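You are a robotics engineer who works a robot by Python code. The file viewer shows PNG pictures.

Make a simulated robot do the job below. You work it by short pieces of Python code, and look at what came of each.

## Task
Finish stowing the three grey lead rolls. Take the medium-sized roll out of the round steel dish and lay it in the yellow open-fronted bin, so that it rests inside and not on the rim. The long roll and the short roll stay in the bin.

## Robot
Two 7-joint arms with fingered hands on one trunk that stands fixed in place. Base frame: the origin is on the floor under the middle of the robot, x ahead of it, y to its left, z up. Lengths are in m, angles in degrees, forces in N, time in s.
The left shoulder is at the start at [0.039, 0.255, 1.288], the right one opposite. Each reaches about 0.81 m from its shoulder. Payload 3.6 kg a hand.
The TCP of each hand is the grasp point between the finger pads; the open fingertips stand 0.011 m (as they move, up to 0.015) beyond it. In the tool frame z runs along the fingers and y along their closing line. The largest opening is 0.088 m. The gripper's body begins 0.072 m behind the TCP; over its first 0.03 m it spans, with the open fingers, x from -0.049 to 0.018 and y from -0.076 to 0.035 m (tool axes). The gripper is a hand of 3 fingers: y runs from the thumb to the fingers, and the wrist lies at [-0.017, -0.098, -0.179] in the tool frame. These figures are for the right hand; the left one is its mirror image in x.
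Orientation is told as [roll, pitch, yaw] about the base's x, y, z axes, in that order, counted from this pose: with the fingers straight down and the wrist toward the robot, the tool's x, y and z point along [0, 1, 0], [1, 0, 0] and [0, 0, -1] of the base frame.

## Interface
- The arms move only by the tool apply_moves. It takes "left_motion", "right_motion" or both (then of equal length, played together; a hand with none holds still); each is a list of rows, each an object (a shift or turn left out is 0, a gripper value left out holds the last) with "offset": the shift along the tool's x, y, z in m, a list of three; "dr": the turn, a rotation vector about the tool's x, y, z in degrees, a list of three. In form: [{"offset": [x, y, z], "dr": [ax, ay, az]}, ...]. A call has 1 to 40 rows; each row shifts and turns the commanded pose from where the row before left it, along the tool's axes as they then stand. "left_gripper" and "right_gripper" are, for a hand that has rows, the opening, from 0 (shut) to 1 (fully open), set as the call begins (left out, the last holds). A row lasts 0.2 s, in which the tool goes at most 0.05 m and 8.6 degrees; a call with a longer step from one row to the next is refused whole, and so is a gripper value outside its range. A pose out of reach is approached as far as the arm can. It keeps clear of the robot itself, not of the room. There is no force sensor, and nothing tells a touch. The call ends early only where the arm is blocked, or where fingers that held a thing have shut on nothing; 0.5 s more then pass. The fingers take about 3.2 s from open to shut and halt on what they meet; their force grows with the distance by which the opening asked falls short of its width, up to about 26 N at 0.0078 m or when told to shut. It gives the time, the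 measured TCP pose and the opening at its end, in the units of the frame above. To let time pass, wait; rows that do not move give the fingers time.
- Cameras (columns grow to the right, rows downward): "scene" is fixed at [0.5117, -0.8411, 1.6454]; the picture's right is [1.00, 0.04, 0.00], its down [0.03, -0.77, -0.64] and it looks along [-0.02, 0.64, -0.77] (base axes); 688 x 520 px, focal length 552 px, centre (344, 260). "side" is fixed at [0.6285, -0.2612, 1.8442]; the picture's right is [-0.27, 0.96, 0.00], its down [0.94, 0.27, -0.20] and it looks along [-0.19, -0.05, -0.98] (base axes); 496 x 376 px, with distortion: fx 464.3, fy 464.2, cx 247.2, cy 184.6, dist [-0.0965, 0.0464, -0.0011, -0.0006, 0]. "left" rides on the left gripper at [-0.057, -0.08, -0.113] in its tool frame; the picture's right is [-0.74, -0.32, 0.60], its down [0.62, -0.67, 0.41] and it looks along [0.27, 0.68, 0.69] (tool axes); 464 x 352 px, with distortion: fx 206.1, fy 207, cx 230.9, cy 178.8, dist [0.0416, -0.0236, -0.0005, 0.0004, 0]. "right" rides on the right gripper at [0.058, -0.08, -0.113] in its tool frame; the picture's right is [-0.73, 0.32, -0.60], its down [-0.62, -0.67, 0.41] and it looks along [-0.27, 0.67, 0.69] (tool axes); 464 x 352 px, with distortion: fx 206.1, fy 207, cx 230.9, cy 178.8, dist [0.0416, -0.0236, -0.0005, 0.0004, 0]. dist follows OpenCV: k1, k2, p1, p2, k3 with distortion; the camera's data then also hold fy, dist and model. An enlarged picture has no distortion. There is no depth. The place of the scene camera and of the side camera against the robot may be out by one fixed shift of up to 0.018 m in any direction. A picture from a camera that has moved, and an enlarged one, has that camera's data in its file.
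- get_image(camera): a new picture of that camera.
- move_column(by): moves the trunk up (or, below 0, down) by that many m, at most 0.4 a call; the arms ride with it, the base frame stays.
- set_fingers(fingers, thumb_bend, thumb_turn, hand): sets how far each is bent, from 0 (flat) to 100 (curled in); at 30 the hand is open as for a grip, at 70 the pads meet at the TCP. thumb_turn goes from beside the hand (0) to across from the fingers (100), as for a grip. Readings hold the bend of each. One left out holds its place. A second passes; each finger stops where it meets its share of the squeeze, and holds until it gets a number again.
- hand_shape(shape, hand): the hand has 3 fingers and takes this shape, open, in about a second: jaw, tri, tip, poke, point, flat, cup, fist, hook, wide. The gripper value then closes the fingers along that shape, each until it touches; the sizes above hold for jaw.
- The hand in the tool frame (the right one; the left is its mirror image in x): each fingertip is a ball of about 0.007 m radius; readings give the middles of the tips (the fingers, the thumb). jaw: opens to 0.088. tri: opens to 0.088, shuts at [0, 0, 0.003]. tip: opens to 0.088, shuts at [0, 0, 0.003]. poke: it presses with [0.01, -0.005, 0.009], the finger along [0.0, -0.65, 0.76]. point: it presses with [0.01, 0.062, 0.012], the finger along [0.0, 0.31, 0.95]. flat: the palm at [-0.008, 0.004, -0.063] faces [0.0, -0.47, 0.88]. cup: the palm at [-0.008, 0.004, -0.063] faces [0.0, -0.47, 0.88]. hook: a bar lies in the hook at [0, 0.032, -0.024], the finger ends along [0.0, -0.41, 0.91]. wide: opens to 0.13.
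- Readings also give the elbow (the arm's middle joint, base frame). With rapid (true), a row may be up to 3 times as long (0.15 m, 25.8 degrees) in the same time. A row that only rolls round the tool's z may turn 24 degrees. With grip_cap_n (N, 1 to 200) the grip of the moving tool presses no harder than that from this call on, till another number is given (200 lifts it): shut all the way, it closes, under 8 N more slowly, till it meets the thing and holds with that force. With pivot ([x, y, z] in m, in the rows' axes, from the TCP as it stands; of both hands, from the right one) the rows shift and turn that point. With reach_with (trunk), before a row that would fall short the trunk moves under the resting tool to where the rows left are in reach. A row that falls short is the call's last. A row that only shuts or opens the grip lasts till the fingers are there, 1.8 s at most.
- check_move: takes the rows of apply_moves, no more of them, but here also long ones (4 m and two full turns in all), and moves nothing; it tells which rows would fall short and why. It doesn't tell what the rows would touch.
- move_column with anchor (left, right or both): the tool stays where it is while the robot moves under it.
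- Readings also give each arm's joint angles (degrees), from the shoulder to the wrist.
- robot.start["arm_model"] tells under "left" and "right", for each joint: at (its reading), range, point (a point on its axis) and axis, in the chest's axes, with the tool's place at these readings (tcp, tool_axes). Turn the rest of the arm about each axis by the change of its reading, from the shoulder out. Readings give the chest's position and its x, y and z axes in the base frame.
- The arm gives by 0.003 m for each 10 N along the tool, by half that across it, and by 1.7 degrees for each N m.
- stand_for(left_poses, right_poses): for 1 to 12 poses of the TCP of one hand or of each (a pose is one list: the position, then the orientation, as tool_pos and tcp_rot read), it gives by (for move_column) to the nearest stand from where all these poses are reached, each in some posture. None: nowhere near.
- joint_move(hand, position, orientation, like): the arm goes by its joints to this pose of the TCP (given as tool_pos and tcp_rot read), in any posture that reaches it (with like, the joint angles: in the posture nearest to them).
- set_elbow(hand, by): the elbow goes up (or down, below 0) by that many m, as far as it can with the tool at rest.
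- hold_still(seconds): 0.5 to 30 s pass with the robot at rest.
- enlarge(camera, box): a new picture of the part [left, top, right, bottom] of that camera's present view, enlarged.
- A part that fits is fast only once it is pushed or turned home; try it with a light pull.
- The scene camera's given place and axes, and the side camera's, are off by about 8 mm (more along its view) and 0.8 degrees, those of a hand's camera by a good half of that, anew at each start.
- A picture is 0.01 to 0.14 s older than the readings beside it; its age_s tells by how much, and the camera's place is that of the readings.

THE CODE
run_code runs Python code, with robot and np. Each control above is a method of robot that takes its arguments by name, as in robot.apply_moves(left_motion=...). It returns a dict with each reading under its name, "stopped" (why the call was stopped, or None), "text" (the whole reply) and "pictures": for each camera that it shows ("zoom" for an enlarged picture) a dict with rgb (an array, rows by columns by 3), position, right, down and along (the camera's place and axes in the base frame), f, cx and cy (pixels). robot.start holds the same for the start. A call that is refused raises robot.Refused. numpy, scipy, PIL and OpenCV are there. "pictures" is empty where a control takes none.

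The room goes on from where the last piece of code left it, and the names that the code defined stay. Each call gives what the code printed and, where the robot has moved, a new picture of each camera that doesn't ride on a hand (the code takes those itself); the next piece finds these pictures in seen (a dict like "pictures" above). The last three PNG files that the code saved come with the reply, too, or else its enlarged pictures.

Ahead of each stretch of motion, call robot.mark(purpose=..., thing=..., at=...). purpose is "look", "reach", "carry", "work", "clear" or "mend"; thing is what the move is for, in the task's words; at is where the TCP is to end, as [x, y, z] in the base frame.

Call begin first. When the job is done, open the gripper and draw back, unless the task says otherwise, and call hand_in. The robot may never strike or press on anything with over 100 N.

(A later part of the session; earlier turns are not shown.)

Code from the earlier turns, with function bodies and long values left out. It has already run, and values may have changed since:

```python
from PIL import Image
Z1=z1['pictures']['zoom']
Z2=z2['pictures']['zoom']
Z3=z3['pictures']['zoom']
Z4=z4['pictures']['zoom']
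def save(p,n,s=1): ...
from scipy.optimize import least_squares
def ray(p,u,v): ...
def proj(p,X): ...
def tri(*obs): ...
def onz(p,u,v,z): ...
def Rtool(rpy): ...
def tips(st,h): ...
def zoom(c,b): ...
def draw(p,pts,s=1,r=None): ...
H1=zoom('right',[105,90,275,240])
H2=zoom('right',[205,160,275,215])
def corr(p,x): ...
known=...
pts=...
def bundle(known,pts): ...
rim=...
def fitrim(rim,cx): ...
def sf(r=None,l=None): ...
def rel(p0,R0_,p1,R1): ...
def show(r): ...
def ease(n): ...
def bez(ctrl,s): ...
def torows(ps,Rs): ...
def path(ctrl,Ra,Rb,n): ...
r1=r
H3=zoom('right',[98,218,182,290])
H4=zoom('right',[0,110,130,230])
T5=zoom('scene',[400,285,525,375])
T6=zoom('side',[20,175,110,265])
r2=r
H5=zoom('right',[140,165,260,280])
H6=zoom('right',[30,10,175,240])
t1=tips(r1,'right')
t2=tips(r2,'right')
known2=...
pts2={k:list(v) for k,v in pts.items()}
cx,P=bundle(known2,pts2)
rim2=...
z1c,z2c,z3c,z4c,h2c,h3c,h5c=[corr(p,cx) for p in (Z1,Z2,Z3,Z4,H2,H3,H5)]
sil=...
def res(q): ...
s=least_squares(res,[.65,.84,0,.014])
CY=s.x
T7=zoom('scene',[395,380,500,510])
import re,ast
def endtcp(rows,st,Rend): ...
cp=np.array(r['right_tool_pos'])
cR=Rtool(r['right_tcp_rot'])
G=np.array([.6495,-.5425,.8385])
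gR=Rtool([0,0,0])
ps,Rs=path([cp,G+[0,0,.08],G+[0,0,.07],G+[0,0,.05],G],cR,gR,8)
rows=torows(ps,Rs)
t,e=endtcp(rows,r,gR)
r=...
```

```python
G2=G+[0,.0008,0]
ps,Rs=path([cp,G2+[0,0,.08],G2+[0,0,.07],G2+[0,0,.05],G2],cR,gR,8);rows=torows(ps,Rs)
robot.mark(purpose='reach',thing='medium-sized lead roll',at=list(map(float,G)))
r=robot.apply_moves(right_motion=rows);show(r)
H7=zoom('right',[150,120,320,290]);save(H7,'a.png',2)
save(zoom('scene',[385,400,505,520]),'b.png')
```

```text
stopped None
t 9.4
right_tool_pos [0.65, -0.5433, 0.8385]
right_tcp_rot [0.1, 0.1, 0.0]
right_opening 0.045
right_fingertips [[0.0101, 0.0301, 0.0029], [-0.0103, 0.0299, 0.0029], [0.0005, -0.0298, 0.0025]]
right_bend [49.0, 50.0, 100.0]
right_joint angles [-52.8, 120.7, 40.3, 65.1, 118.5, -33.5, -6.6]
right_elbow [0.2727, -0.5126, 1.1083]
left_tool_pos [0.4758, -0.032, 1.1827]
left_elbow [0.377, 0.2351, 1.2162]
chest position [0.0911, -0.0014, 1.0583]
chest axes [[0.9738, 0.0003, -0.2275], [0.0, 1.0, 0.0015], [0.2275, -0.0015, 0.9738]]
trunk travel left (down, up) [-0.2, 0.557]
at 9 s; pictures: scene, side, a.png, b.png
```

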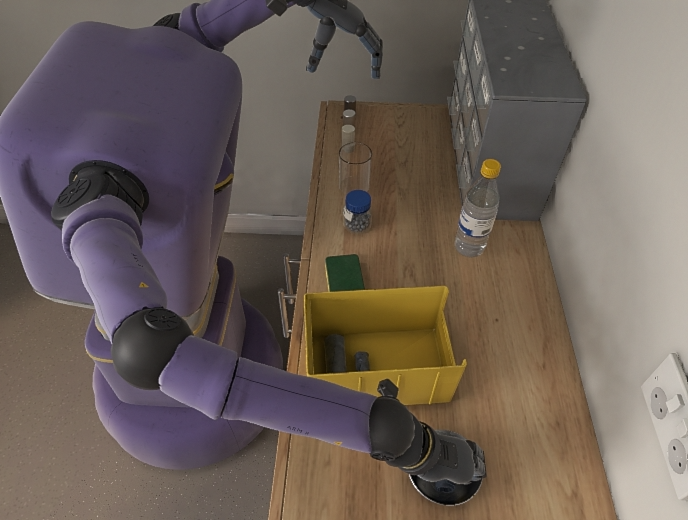

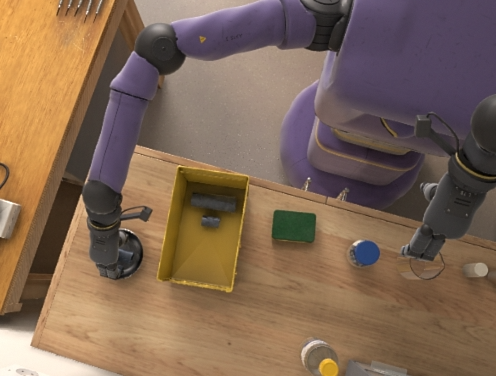

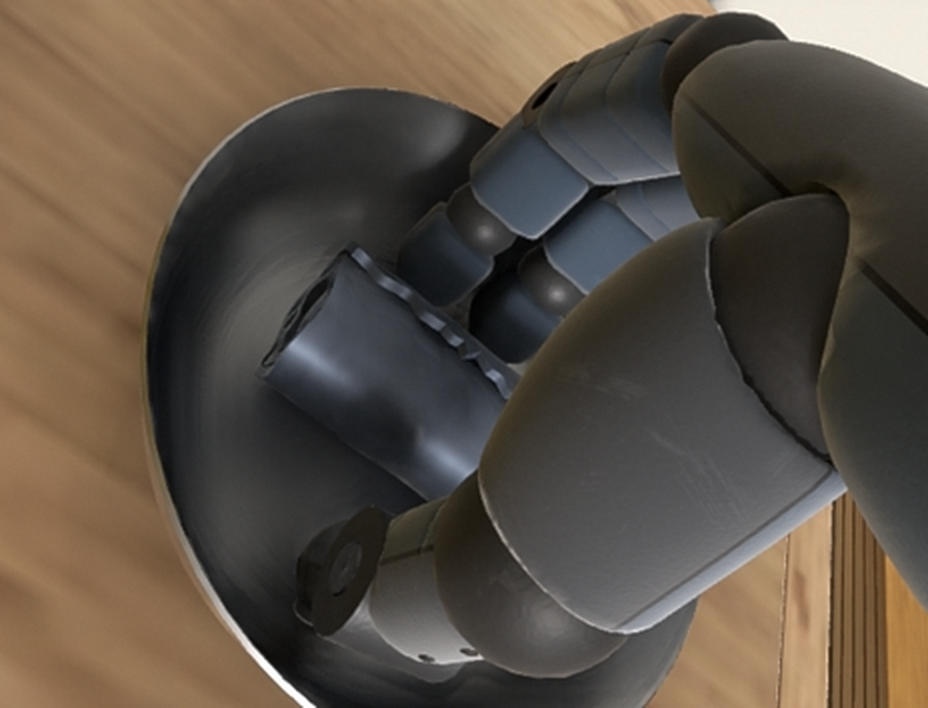

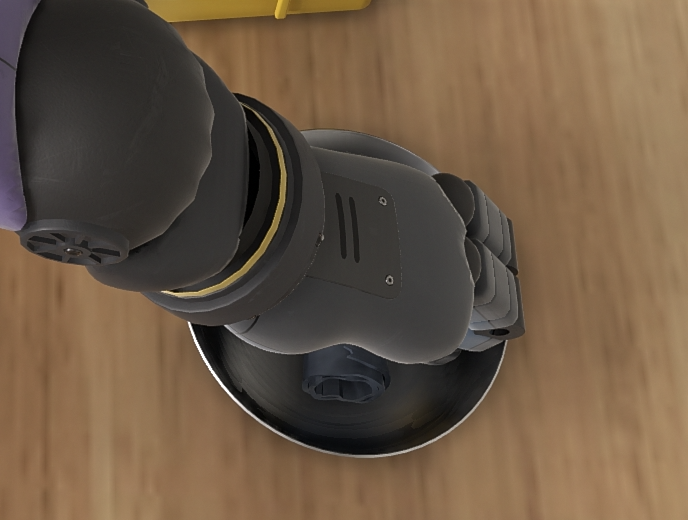

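```python
r=robot.apply_moves(right_motion=[{'offset':[0,0,0]}],right_gripper=0);show(r)
H8=zoom('right',[150,120,320,290]);save(H8,'a.png',2)
```

```text
stopped None
t 11.3
right_tool_pos [0.6501, -0.5433, 0.8384]
right_tcp_rot [0.1, 0.1, 0.0]
right_opening 0.0188
right_fingertips [[0.01, 0.0164, 0.0033], [-0.0094, 0.017, 0.0028], [-0.0002, -0.0196, 0.0017]]
right_bend [61.0, 60.0, 100.0]
right_joint angles [-52.8, 120.7, 40.3, 65.1, 118.5, -33.4, -6.6]
right_elbow [0.2727, -0.5126, 1.1083]
left_tool_pos [0.4759, -0.0321, 1.1825]
left_elbow [0.377, 0.2351, 1.2162]
chest position [0.0913, -0.0014, 1.0582]
chest axes [[0.9737, 0.0004, -0.2276], [0.0, 1.0, 0.0015], [0.2276, -0.0015, 0.9737]]
trunk travel left (down, up) [-0.2, 0.557]
at 11 s; pictures: scene, side, a.png
```

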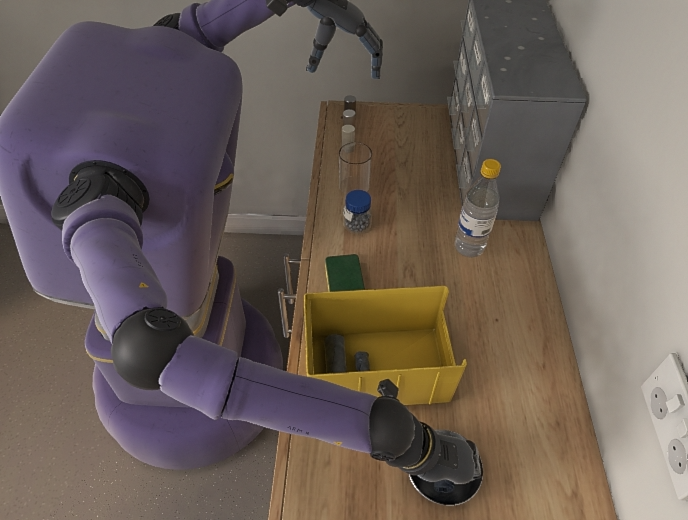

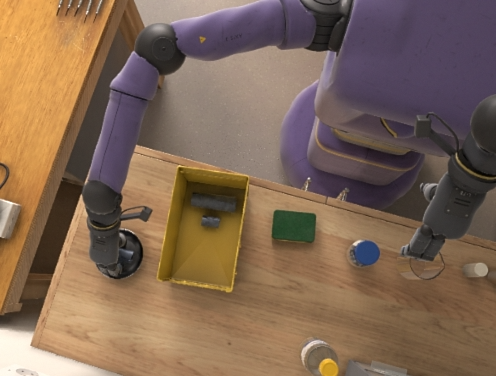

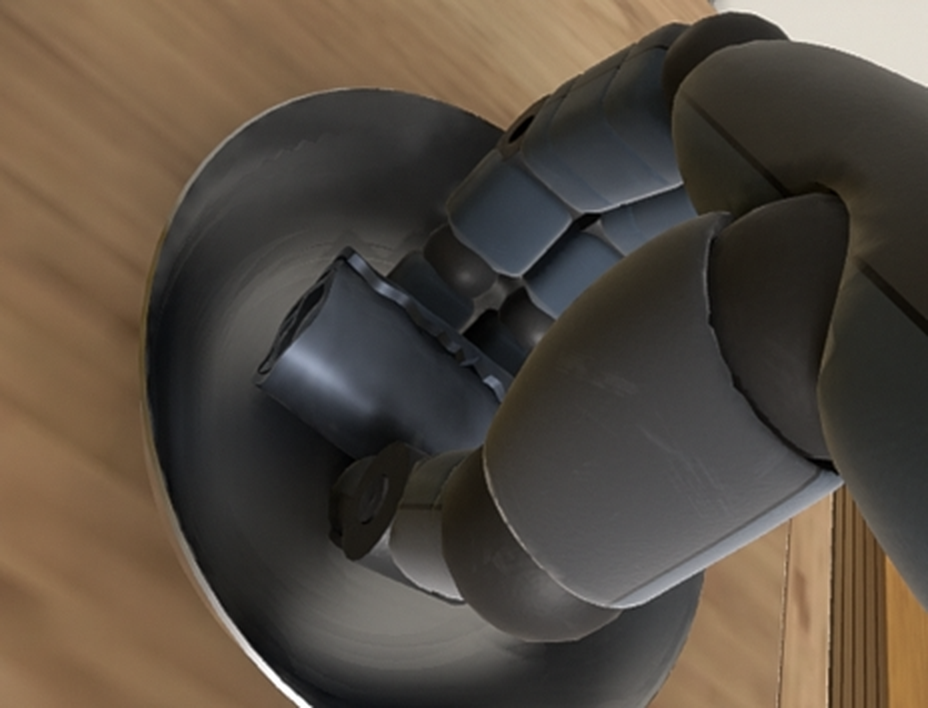

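```python
rg=r
cp=np.array(r['right_tool_pos']);cR=Rtool(r['right_tcp_rot'])
B=np.array([.593,-.373,.84]);bR=Rtool([0,0,6.8])
A=np.array([.593,-.373,.975])
ps,Rs=path([cp,cp+[0,0,.10],cp+[-.005,0,.20],[.60,-.40,1.035],A+[0,0,.03],A],cR,bR,14);rows=torows(ps,Rs)
print(ps)
t,e=endtcp(rows+[rel(A,bR,B,bR)],r,bR);print(t,e)
if 'would fall short' not in t:
    robot.mark(purpose='carry',thing='medium-sized lead roll',at=list(map(float,B)))
    r=robot.apply_moves(right_motion=rows);show(r)
    H9=zoom('right',[150,120,320,290]);save(H9,'a.png',2)
    R3=robot.get_image(camera='right')['pictures']['right'];R3['cam']='right';save(R3,'b.png',2)
    T8=zoom('scene',[300,240,490,420]);T8['cam']='scene';save(T8,'c.png',2)
```

```text
[[ 0.6501 -0.5433  0.8384]
 [ 0.6501 -0.5433  0.8454]
 [ 0.65   -0.5432  0.8604]
 [ 0.6495 -0.5425  0.8813]
 [ 0.6483 -0.54    0.9066]
 [ 0.6457 -0.5339  0.9348]
 [ 0.6411 -0.5217  0.9631]
 [ 0.6341 -0.5019  0.9876]
 [ 0.6253 -0.476   1.0046]
 [ 0.6159 -0.4475  1.0129]
 [ 0.6072 -0.42    1.0133]
 [ 0.5999 -0.3964  1.007 ]
 [ 0.595  -0.3801  0.9952]
 [ 0.5932 -0.3737  0.982 ]
 [ 0.593  -0.373   0.975 ]]
every row is in reach
right fingertips at the last pose, as now bent (base frame): [[0.609, -0.361, 0.837], [0.611, -0.381, 0.837], [0.574, -0.375, 0.838]] [ 0.5934 -0.373   0.8399]
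stopped None
t 14.7
right_tool_pos [0.5924, -0.3719, 0.9724]
right_tcp_rot [-0.1, -0.1, 6.8]
right_opening 0.0185
right_fingertips [[0.01, 0.0164, 0.0033], [-0.0094, 0.017, 0.0028], [-0.0002, -0.0196, 0.0017]]
right_bend [61.0, 60.0, 100.0]
right_joint angles [-20.6, 122.6, 33.0, 101.9, 97.6, -46.2, 29.5]
right_elbow [0.2257, -0.509, 1.1917]
left_tool_pos [0.4759, -0.0321, 1.1825]
left_elbow [0.377, 0.2351, 1.2162]
chest position [0.0912, -0.0012, 1.0582]
chest axes [[0.9738, 0.0003, -0.2276], [0.0, 1.0, 0.0014], [0.2276, -0.0013, 0.9738]]
trunk travel left (down, up) [-0.2, 0.557]
at 15 s; pictures: scene, side, a.png, b.png, c.png
```

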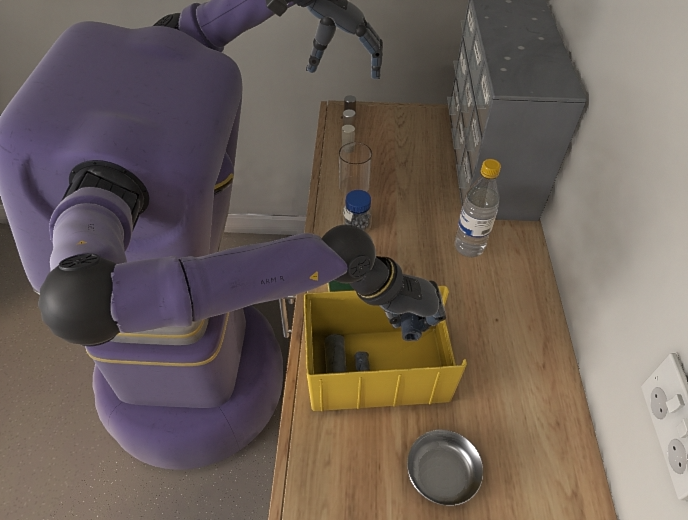

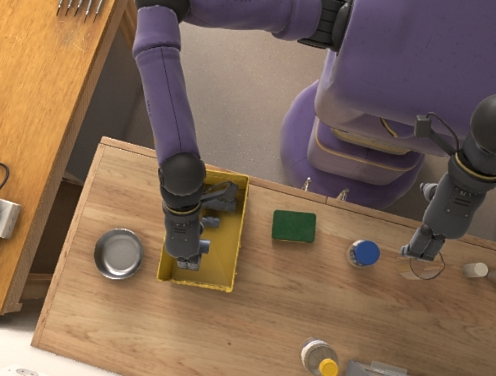

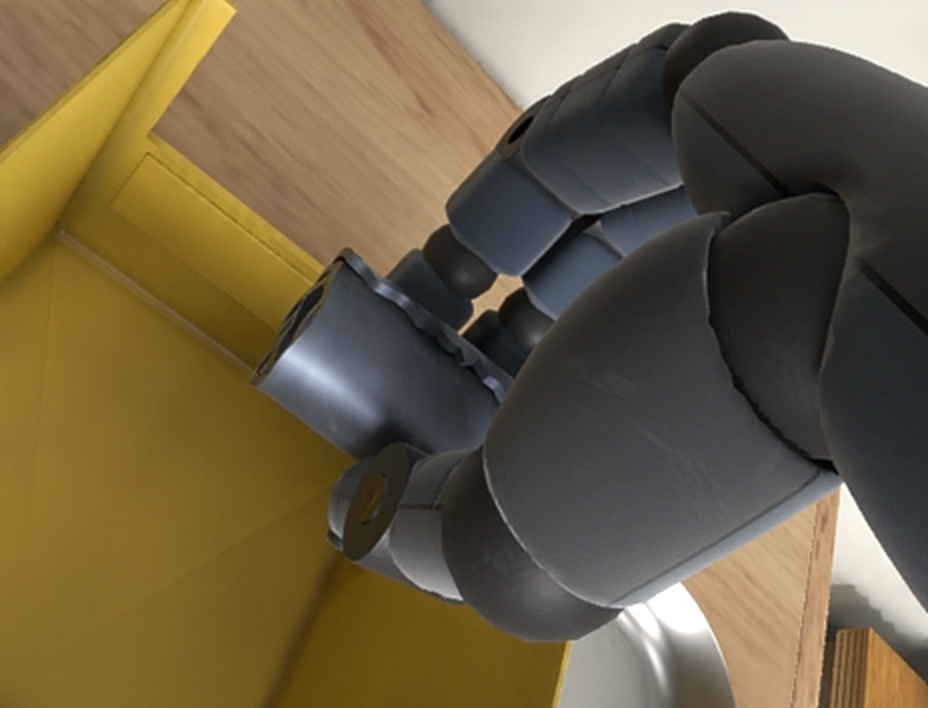

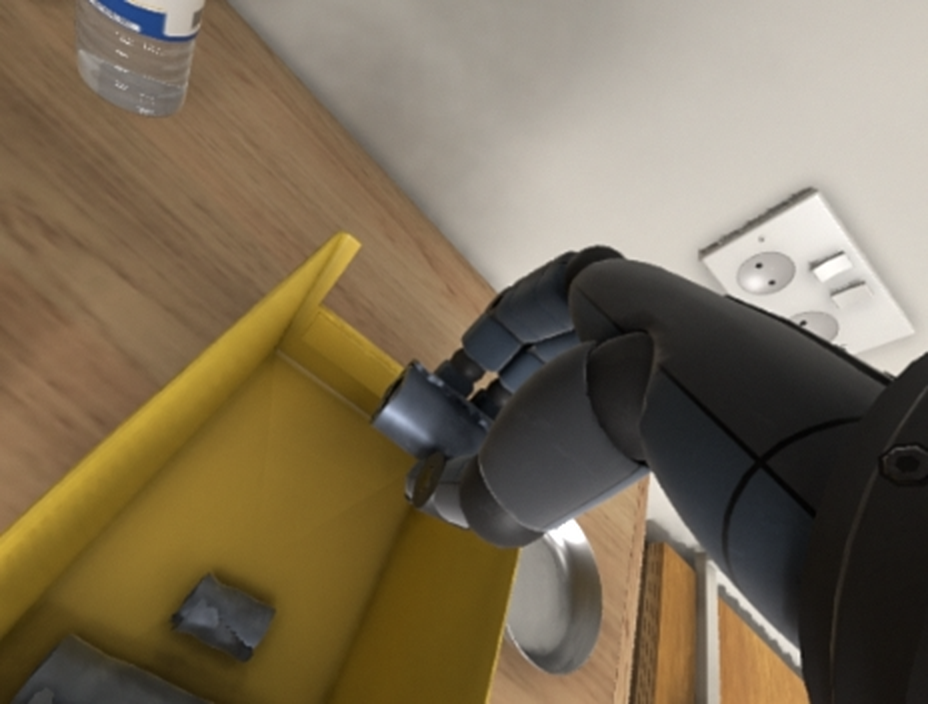

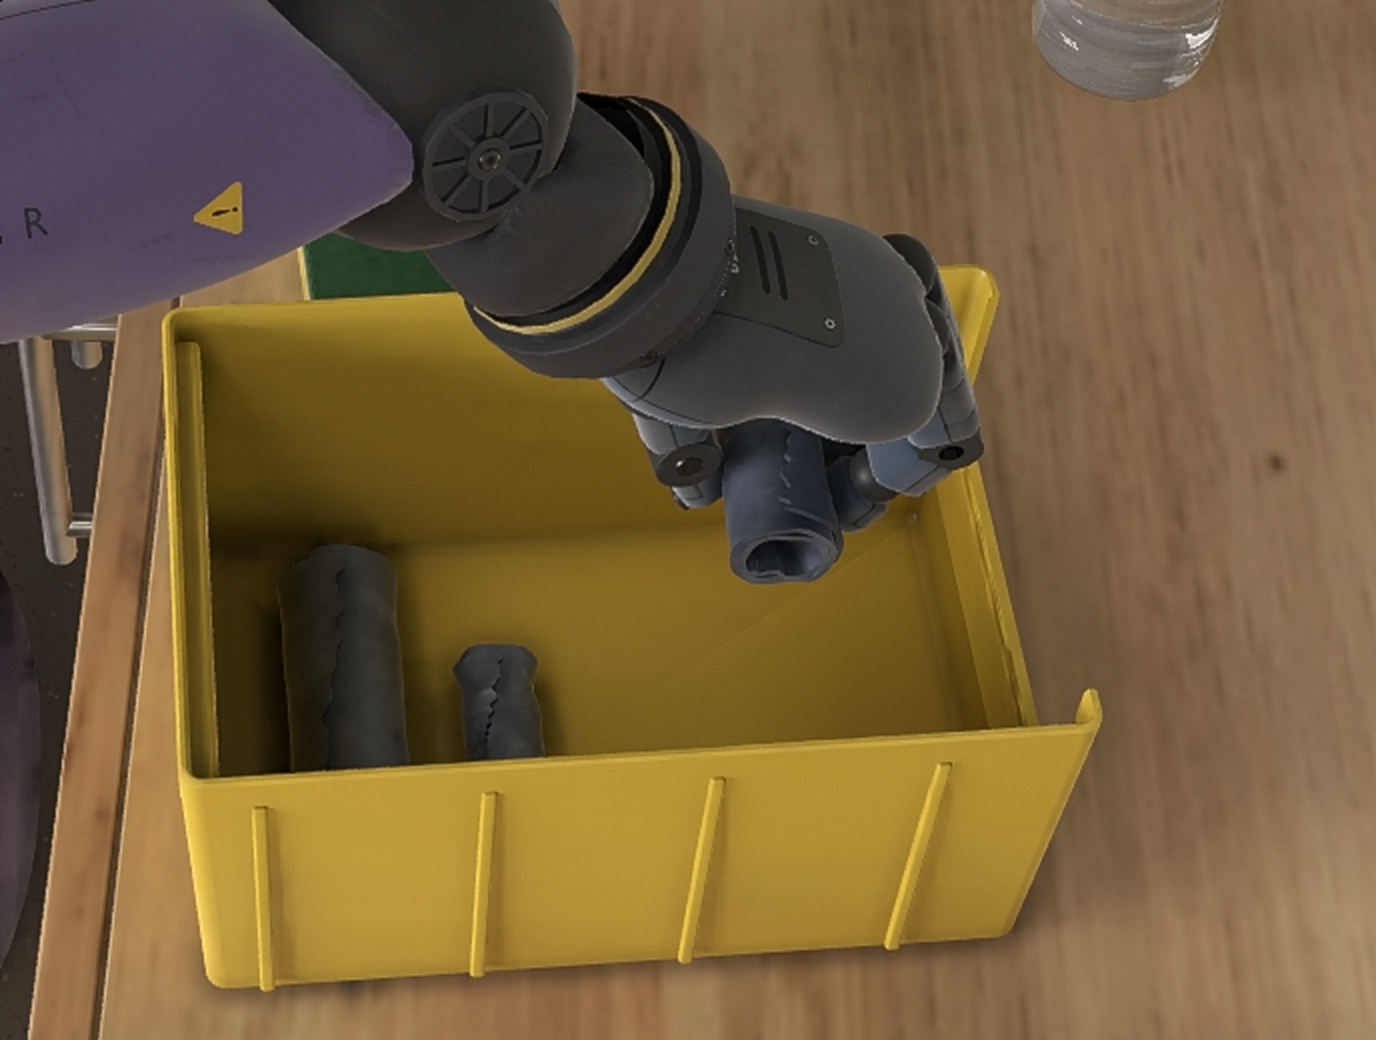

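```python
H9['cam']='right';h9c=corr(H9,cx);r3c=corr(R3,cx);h4c=corr(H4,cx)
def plane(p,a,b):
    o,d1=ray(p,*a);_,d2=ray(p,*b);n=np.cross(d1,d2);return o,n/np.linalg.norm(n)
for nm,(o,n) in {'h9':plane(h9c,(55/2,260/2),(33/2,560/2)),'z3':plane(z3c,(600/2,636/2),(535/2,477/2))}.items():
    for u,v in [(980,424),(780,546)]:
        o2,d=ray(z4c,u/2,v/2);print(nm,o2+d*((o-o2)@n)/(d@n))
sil=[(z4c,[(u/2,v/2) for u,v in[(492,610),(577,610),(497,670),(585,670)]]),(z3c,[(u/2,v/2) for u,v in[(490,302),(540,309),(485,353),(535,360)]]),
(r3c,[(u/2,v/2) for u,v in[(225,585),(262,600),(190,636),(230,654)]])]
def res(q):
    a=np.array([q[0],-.37,q[1]]);d=np.array([q[2],1,0]);o_=[]
    for p,l in sil:
        for u,v in l:
            o,r_=ray(p,u,v);n=np.cross(d,r_);o_.append(abs((a-o)@n)/np.linalg.norm(n)-q[3])
    return o_
sil.append((corr(H1,cx),[(u/2,v/2) for u,v in[(360,409),(392,427),(333,443),(367,462)]]))
s=least_squares(res,[.527,.835,-.1,.011]);print('short',s.x,np.std(s.fun))
# rim edges in the tool's lateral coordinate
ax=bR[:,0];tp=np.array(r['right_tool_pos'])
for u,v in [(0,537),(150,398),(330,238),(519,550),(490,700)]:
    X=onz(r3c,u/2,v/2,.944);print(X,(X-tp)@ax)
T9=zoom('side',[145,150,260,295]);T9['cam']='side';save(T9,'a.png',2)
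```

```text
h9 [ 0.6417 -0.2966  0.8253]
h9 [ 0.5875 -0.3389  0.8295]
z3 [ 0.6412 -0.2985  0.8283]
z3 [ 0.5871 -0.3413  0.8334]
short [ 0.5259  0.8323 -0.14    0.0111] 0.00045980085776738426
[ 0.504  -0.2992  0.944 ] 0.08265310526085613
[ 0.5464 -0.2938  0.944 ] 0.08300192076248114
[ 0.6457 -0.2822  0.944 ] 0.0827605355942769
[ 0.5914 -0.4362  0.944 ] -0.0637237234263105
[ 0.5398 -0.4439  0.944 ] -0.06529703650452252
at 15 s; pictures: a.png
```

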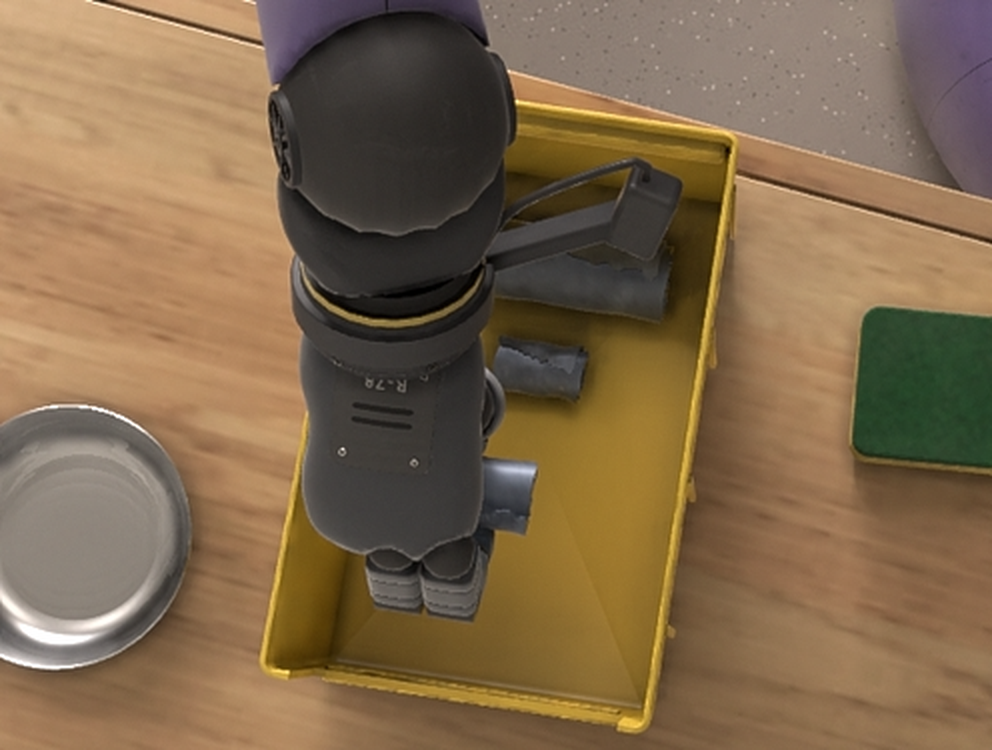

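```python
cp=np.array(r['right_tool_pos']);cR=Rtool(r['right_tcp_rot'])
B2=np.array([.592,-.3725,.839])
ps,Rs=path([cp,B2],cR,cR,9);rows=torows(ps,Rs)
robot.mark(purpose='carry',thing='medium-sized lead roll',at=list(map(float,B2)))
r=robot.apply_moves(right_motion=rows);show(r)
H10=zoom('right',[150,120,320,290]);H10['cam']='right';save(H10,'a.png',2)
R4=robot.get_image(camera='right')['pictures']['right'];R4['cam']='right';save(R4,'b.png',2)
T10=zoom('side',[145,150,260,295]);T10['cam']='side';save(T10,'c.png',2)
```

```text
stopped None
t 16.9
right_tool_pos [0.5935, -0.3726, 0.841]
right_tcp_rot [-0.1, -0.2, 6.8]
right_opening 0.0185
right_fingertips [[0.01, 0.0164, 0.0033], [-0.0094, 0.017, 0.0028], [-0.0002, -0.0196, 0.0017]]
right_bend [61.0, 60.0, 100.0]
right_joint angles [-35.6, 123.4, 27.4, 104.4, 75.8, -29.6, 47.2]
right_elbow [0.2624, -0.5056, 1.1559]
left_tool_pos [0.4759, -0.0321, 1.1825]
left_elbow [0.377, 0.2351, 1.2162]
chest position [0.0913, -0.0013, 1.0582]
chest axes [[0.9737, 0.0003, -0.2276], [0.0, 1.0, 0.0014], [0.2276, -0.0013, 0.9737]]
trunk travel left (down, up) [-0.2, 0.557]
at 17 s; pictures: scene, side, a.png, b.png, c.png
```

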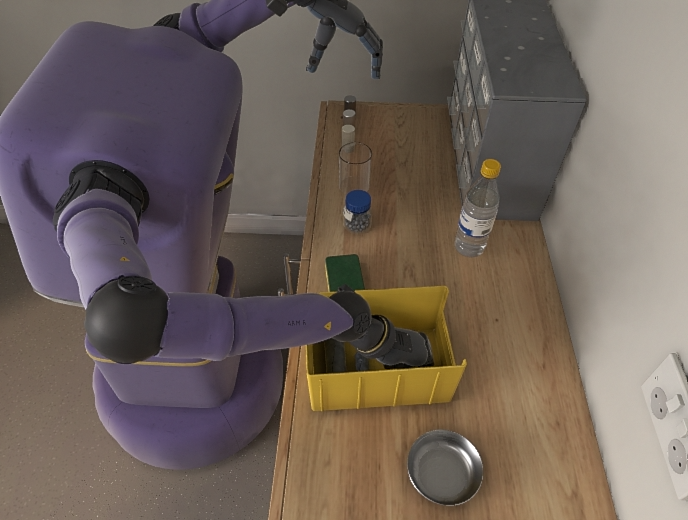

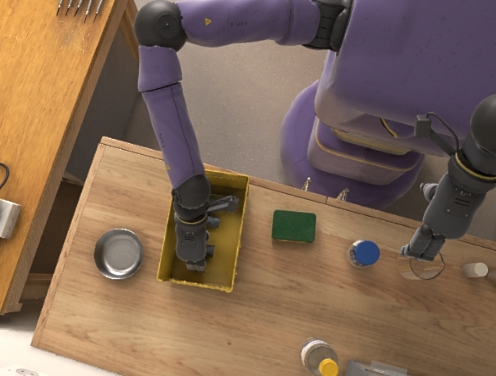

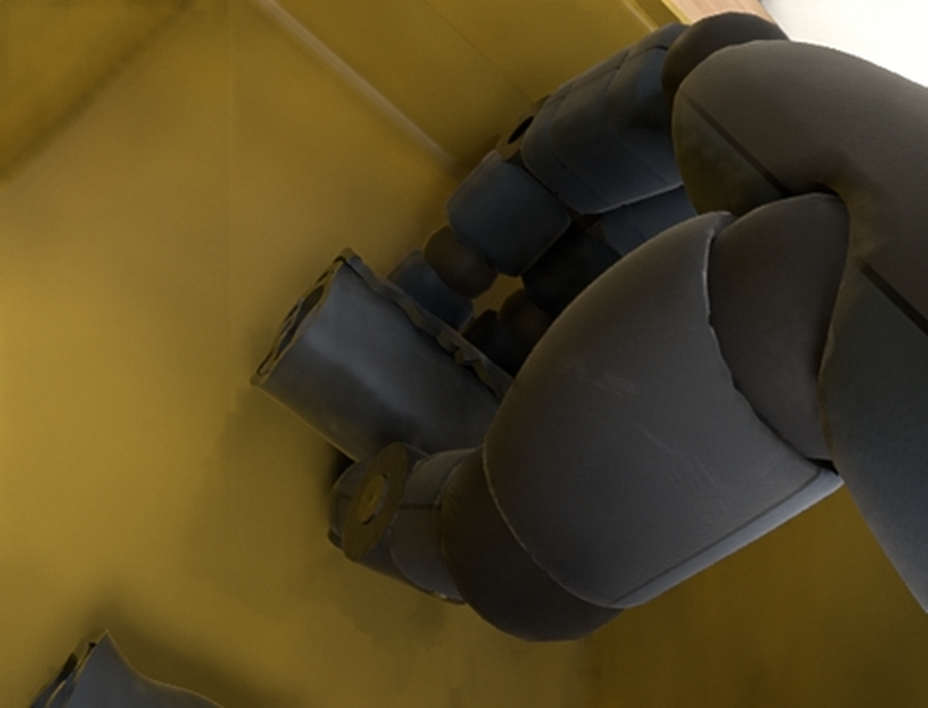

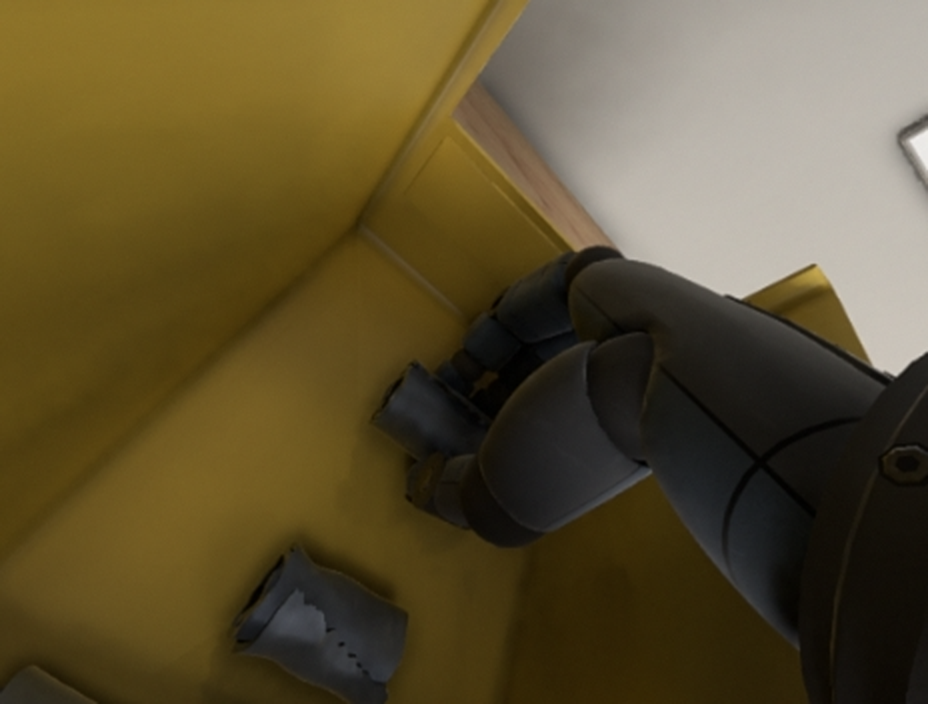

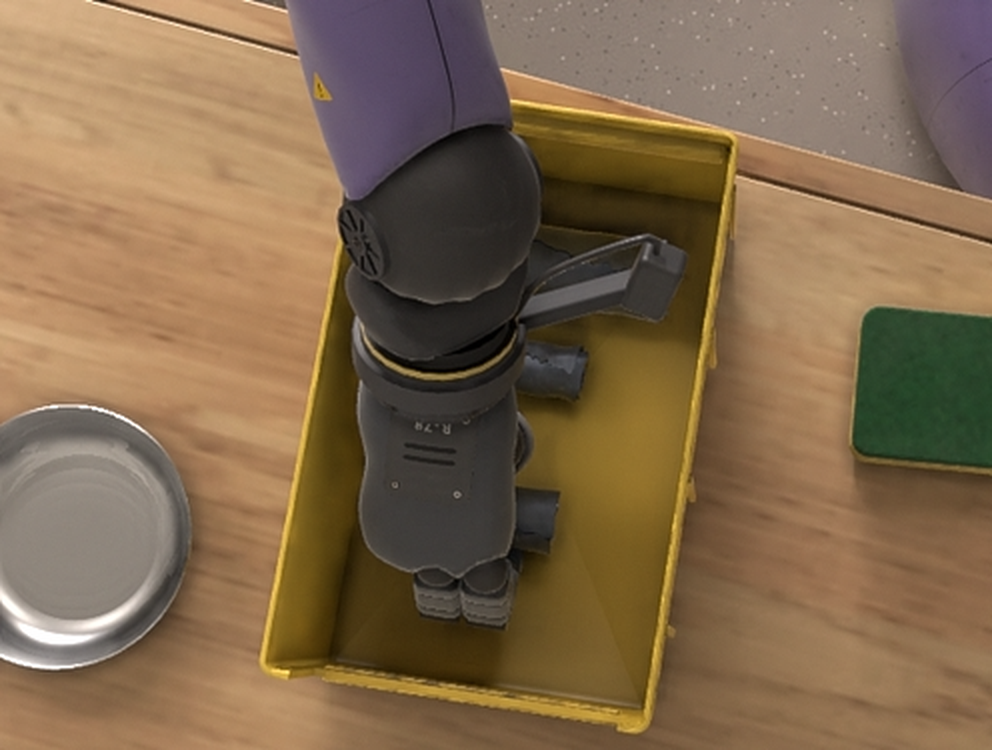

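```python
robot.mark(purpose='clear',thing='medium-sized lead roll',at=list(r['right_tool_pos']))
r=robot.apply_moves(right_motion=[{'offset':[0,0,0]}],right_gripper=.5);show(r)
H11=zoom('right',[150,120,320,290]);save(H11,'a.png',2)
```

```text
stopped None
t 18.1
right_tool_pos [0.5921, -0.3712, 0.8415]
right_tcp_rot [-0.1, -0.2, 6.8]
right_opening 0.0432
right_fingertips [[0.0106, 0.0288, 0.0037], [-0.0105, 0.029, 0.0033], [-0.0004, -0.0307, 0.0035]]
right_bend [50.0, 50.0, 100.0]
right_joint angles [-35.6, 123.4, 27.4, 104.5, 75.6, -29.6, 47.5]
right_elbow [0.2624, -0.5056, 1.1559]
left_tool_pos [0.4759, -0.032, 1.1824]
left_elbow [0.377, 0.2351, 1.2162]
chest position [0.0911, -0.0011, 1.0583]
chest axes [[0.9738, 0.0003, -0.2274], [0.0, 1.0, 0.0012], [0.2274, -0.0012, 0.9738]]
trunk travel left (down, up) [-0.2, 0.557]
at 18 s; pictures: scene, side, a.png
```

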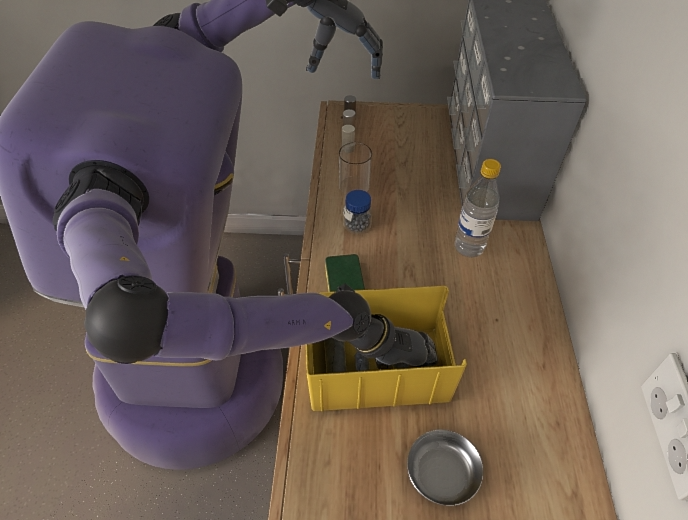

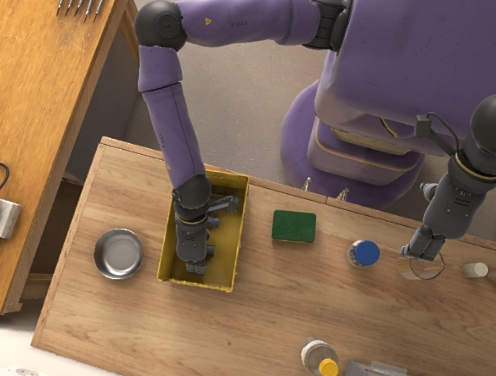

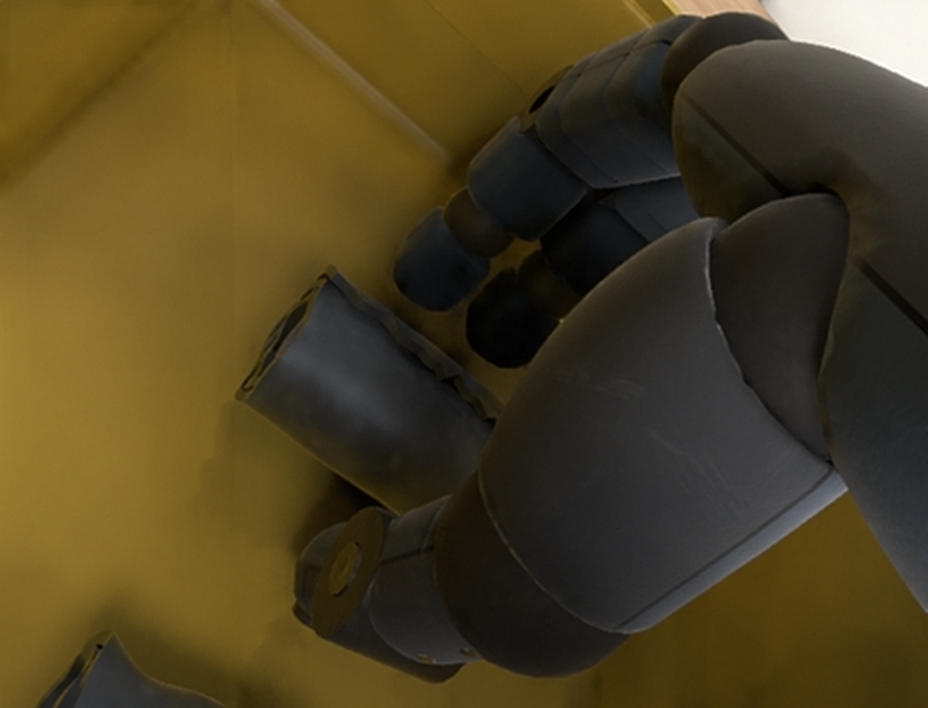

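```python
cp=np.array(r['right_tool_pos']);cR=Rtool(r['right_tcp_rot'])
E=np.array([.52,-.40,1.09])
ps,Rs=path([cp,cp+[0,0,.08],cp+[0,0,.16],cp+[0,0,.22],E],cR,cR,10);rows=torows(ps,Rs)
t=robot.check_move(right_motion=rows)['text'];print(t,ps)
if 'would fall short' not in t:
    robot.mark(purpose='clear',thing='medium-sized lead roll',at=list(map(float,E)))
    r=robot.apply_moves(right_motion=rows,right_gripper=1);show(r)
    save(zoom('scene',[285,270,485,425]),'a.png',2)
    save(zoom('side',[140,155,275,305]),'b.png',2)
    save(robot.get_image(camera='right')['pictures']['right'],'c.png',2)
```

```text
every row is in reach
right fingertips at the last pose, as now bent (base frame): [[0.548, -0.387, 1.086], [0.55, -0.407, 1.086], [0.49, -0.404, 1.087]] [[ 0.5921 -0.3712  0.8415]
 [ 0.5921 -0.3712  0.8523]
 [ 0.5921 -0.3712  0.875 ]
 [ 0.592  -0.3712  0.906 ]
 [ 0.5913 -0.3715  0.9424]
 [ 0.5888 -0.3725  0.9815]
 [ 0.5821 -0.3752  1.0199]
 [ 0.5678 -0.3809  1.0528]
 [ 0.5476 -0.389   1.0747]
 [ 0.5293 -0.3963  1.0859]
 [ 0.52   -0.4     1.09  ]]
stopped None
t 20.5
right_tool_pos [0.5199, -0.3987, 1.0901]
right_tcp_rot [-0.1, -0.2, 6.8]
right_opening 0.083
right_fingertips [[0.0099, 0.0511, 0.0039], [-0.0097, 0.0517, 0.0041], [-0.0006, -0.0522, 0.0009]]
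right_bend [30.0, 34.0, 97.0]
right_joint angles [1.1, 115.7, 33.7, 103.4, 106.5, -67.1, 21.3]
right_elbow [0.1636, -0.5325, 1.199]
left_tool_pos [0.4759, -0.032, 1.1824]
left_elbow [0.377, 0.2351, 1.2162]
chest position [0.0907, -0.0012, 1.0583]
chest axes [[0.9739, 0.0004, -0.2271], [-0.0001, 1.0, 0.0014], [0.2271, -0.0013, 0.9739]]
trunk travel left (down, up) [-0.2, 0.557]
at 21 s; pictures: scene, side, a.png, b.png, c.png
```

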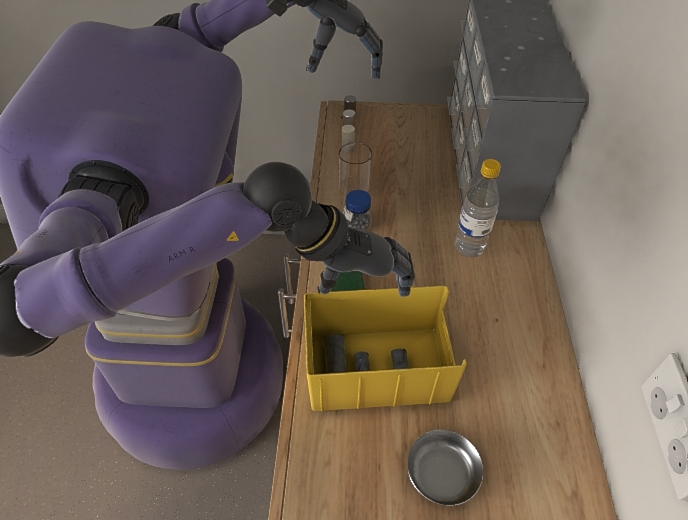

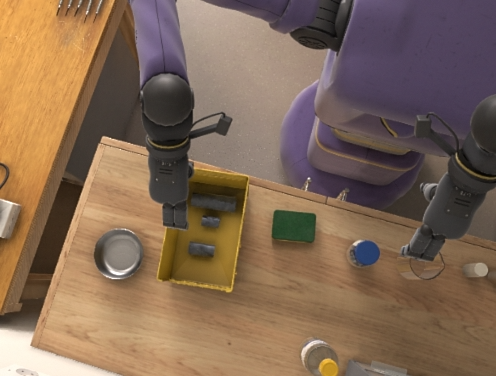

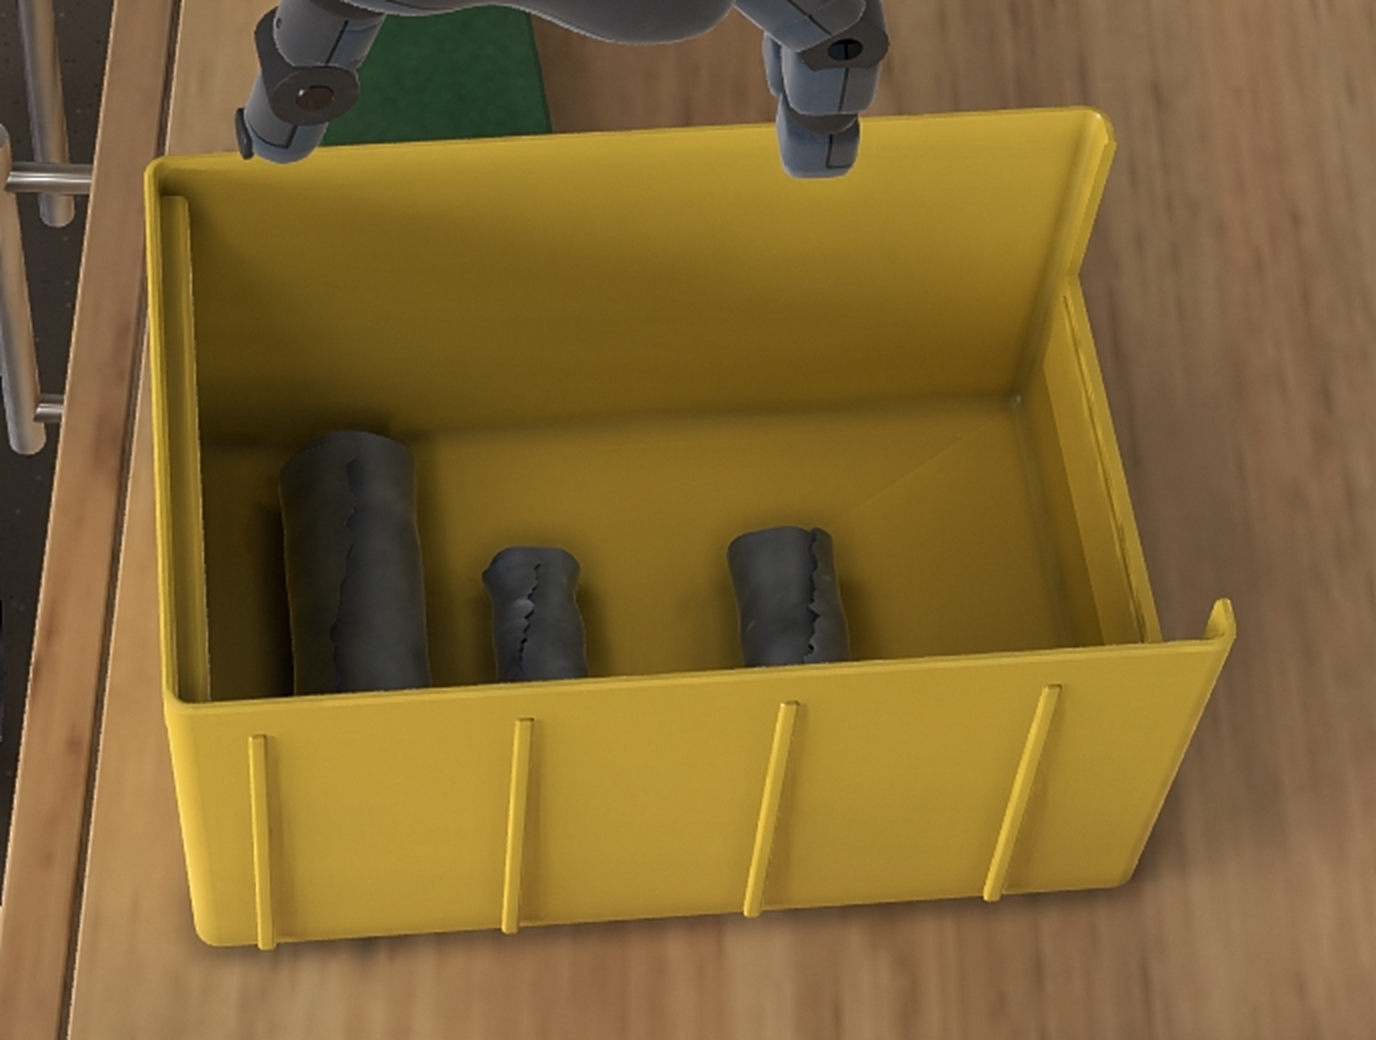

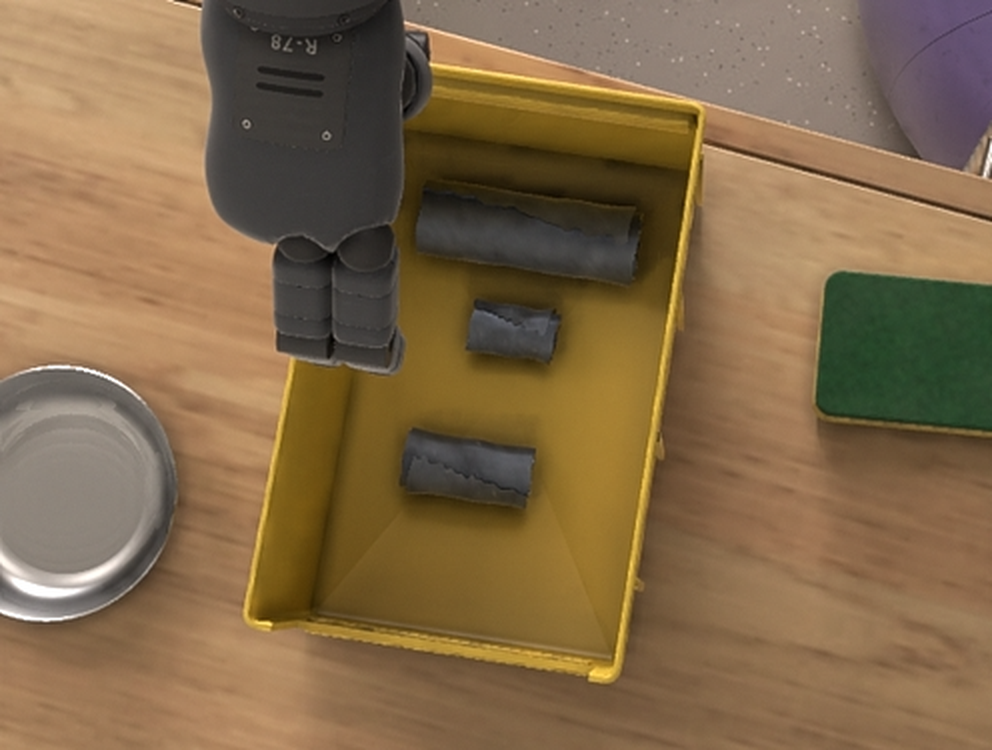

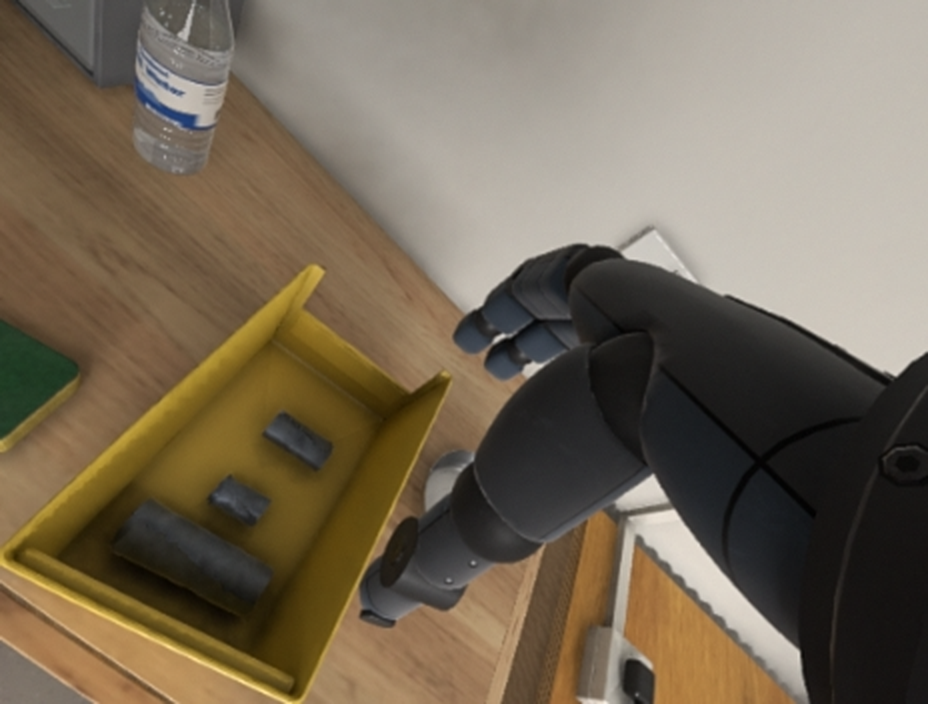

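Request:
hand_in()

```text
Handed in.
```

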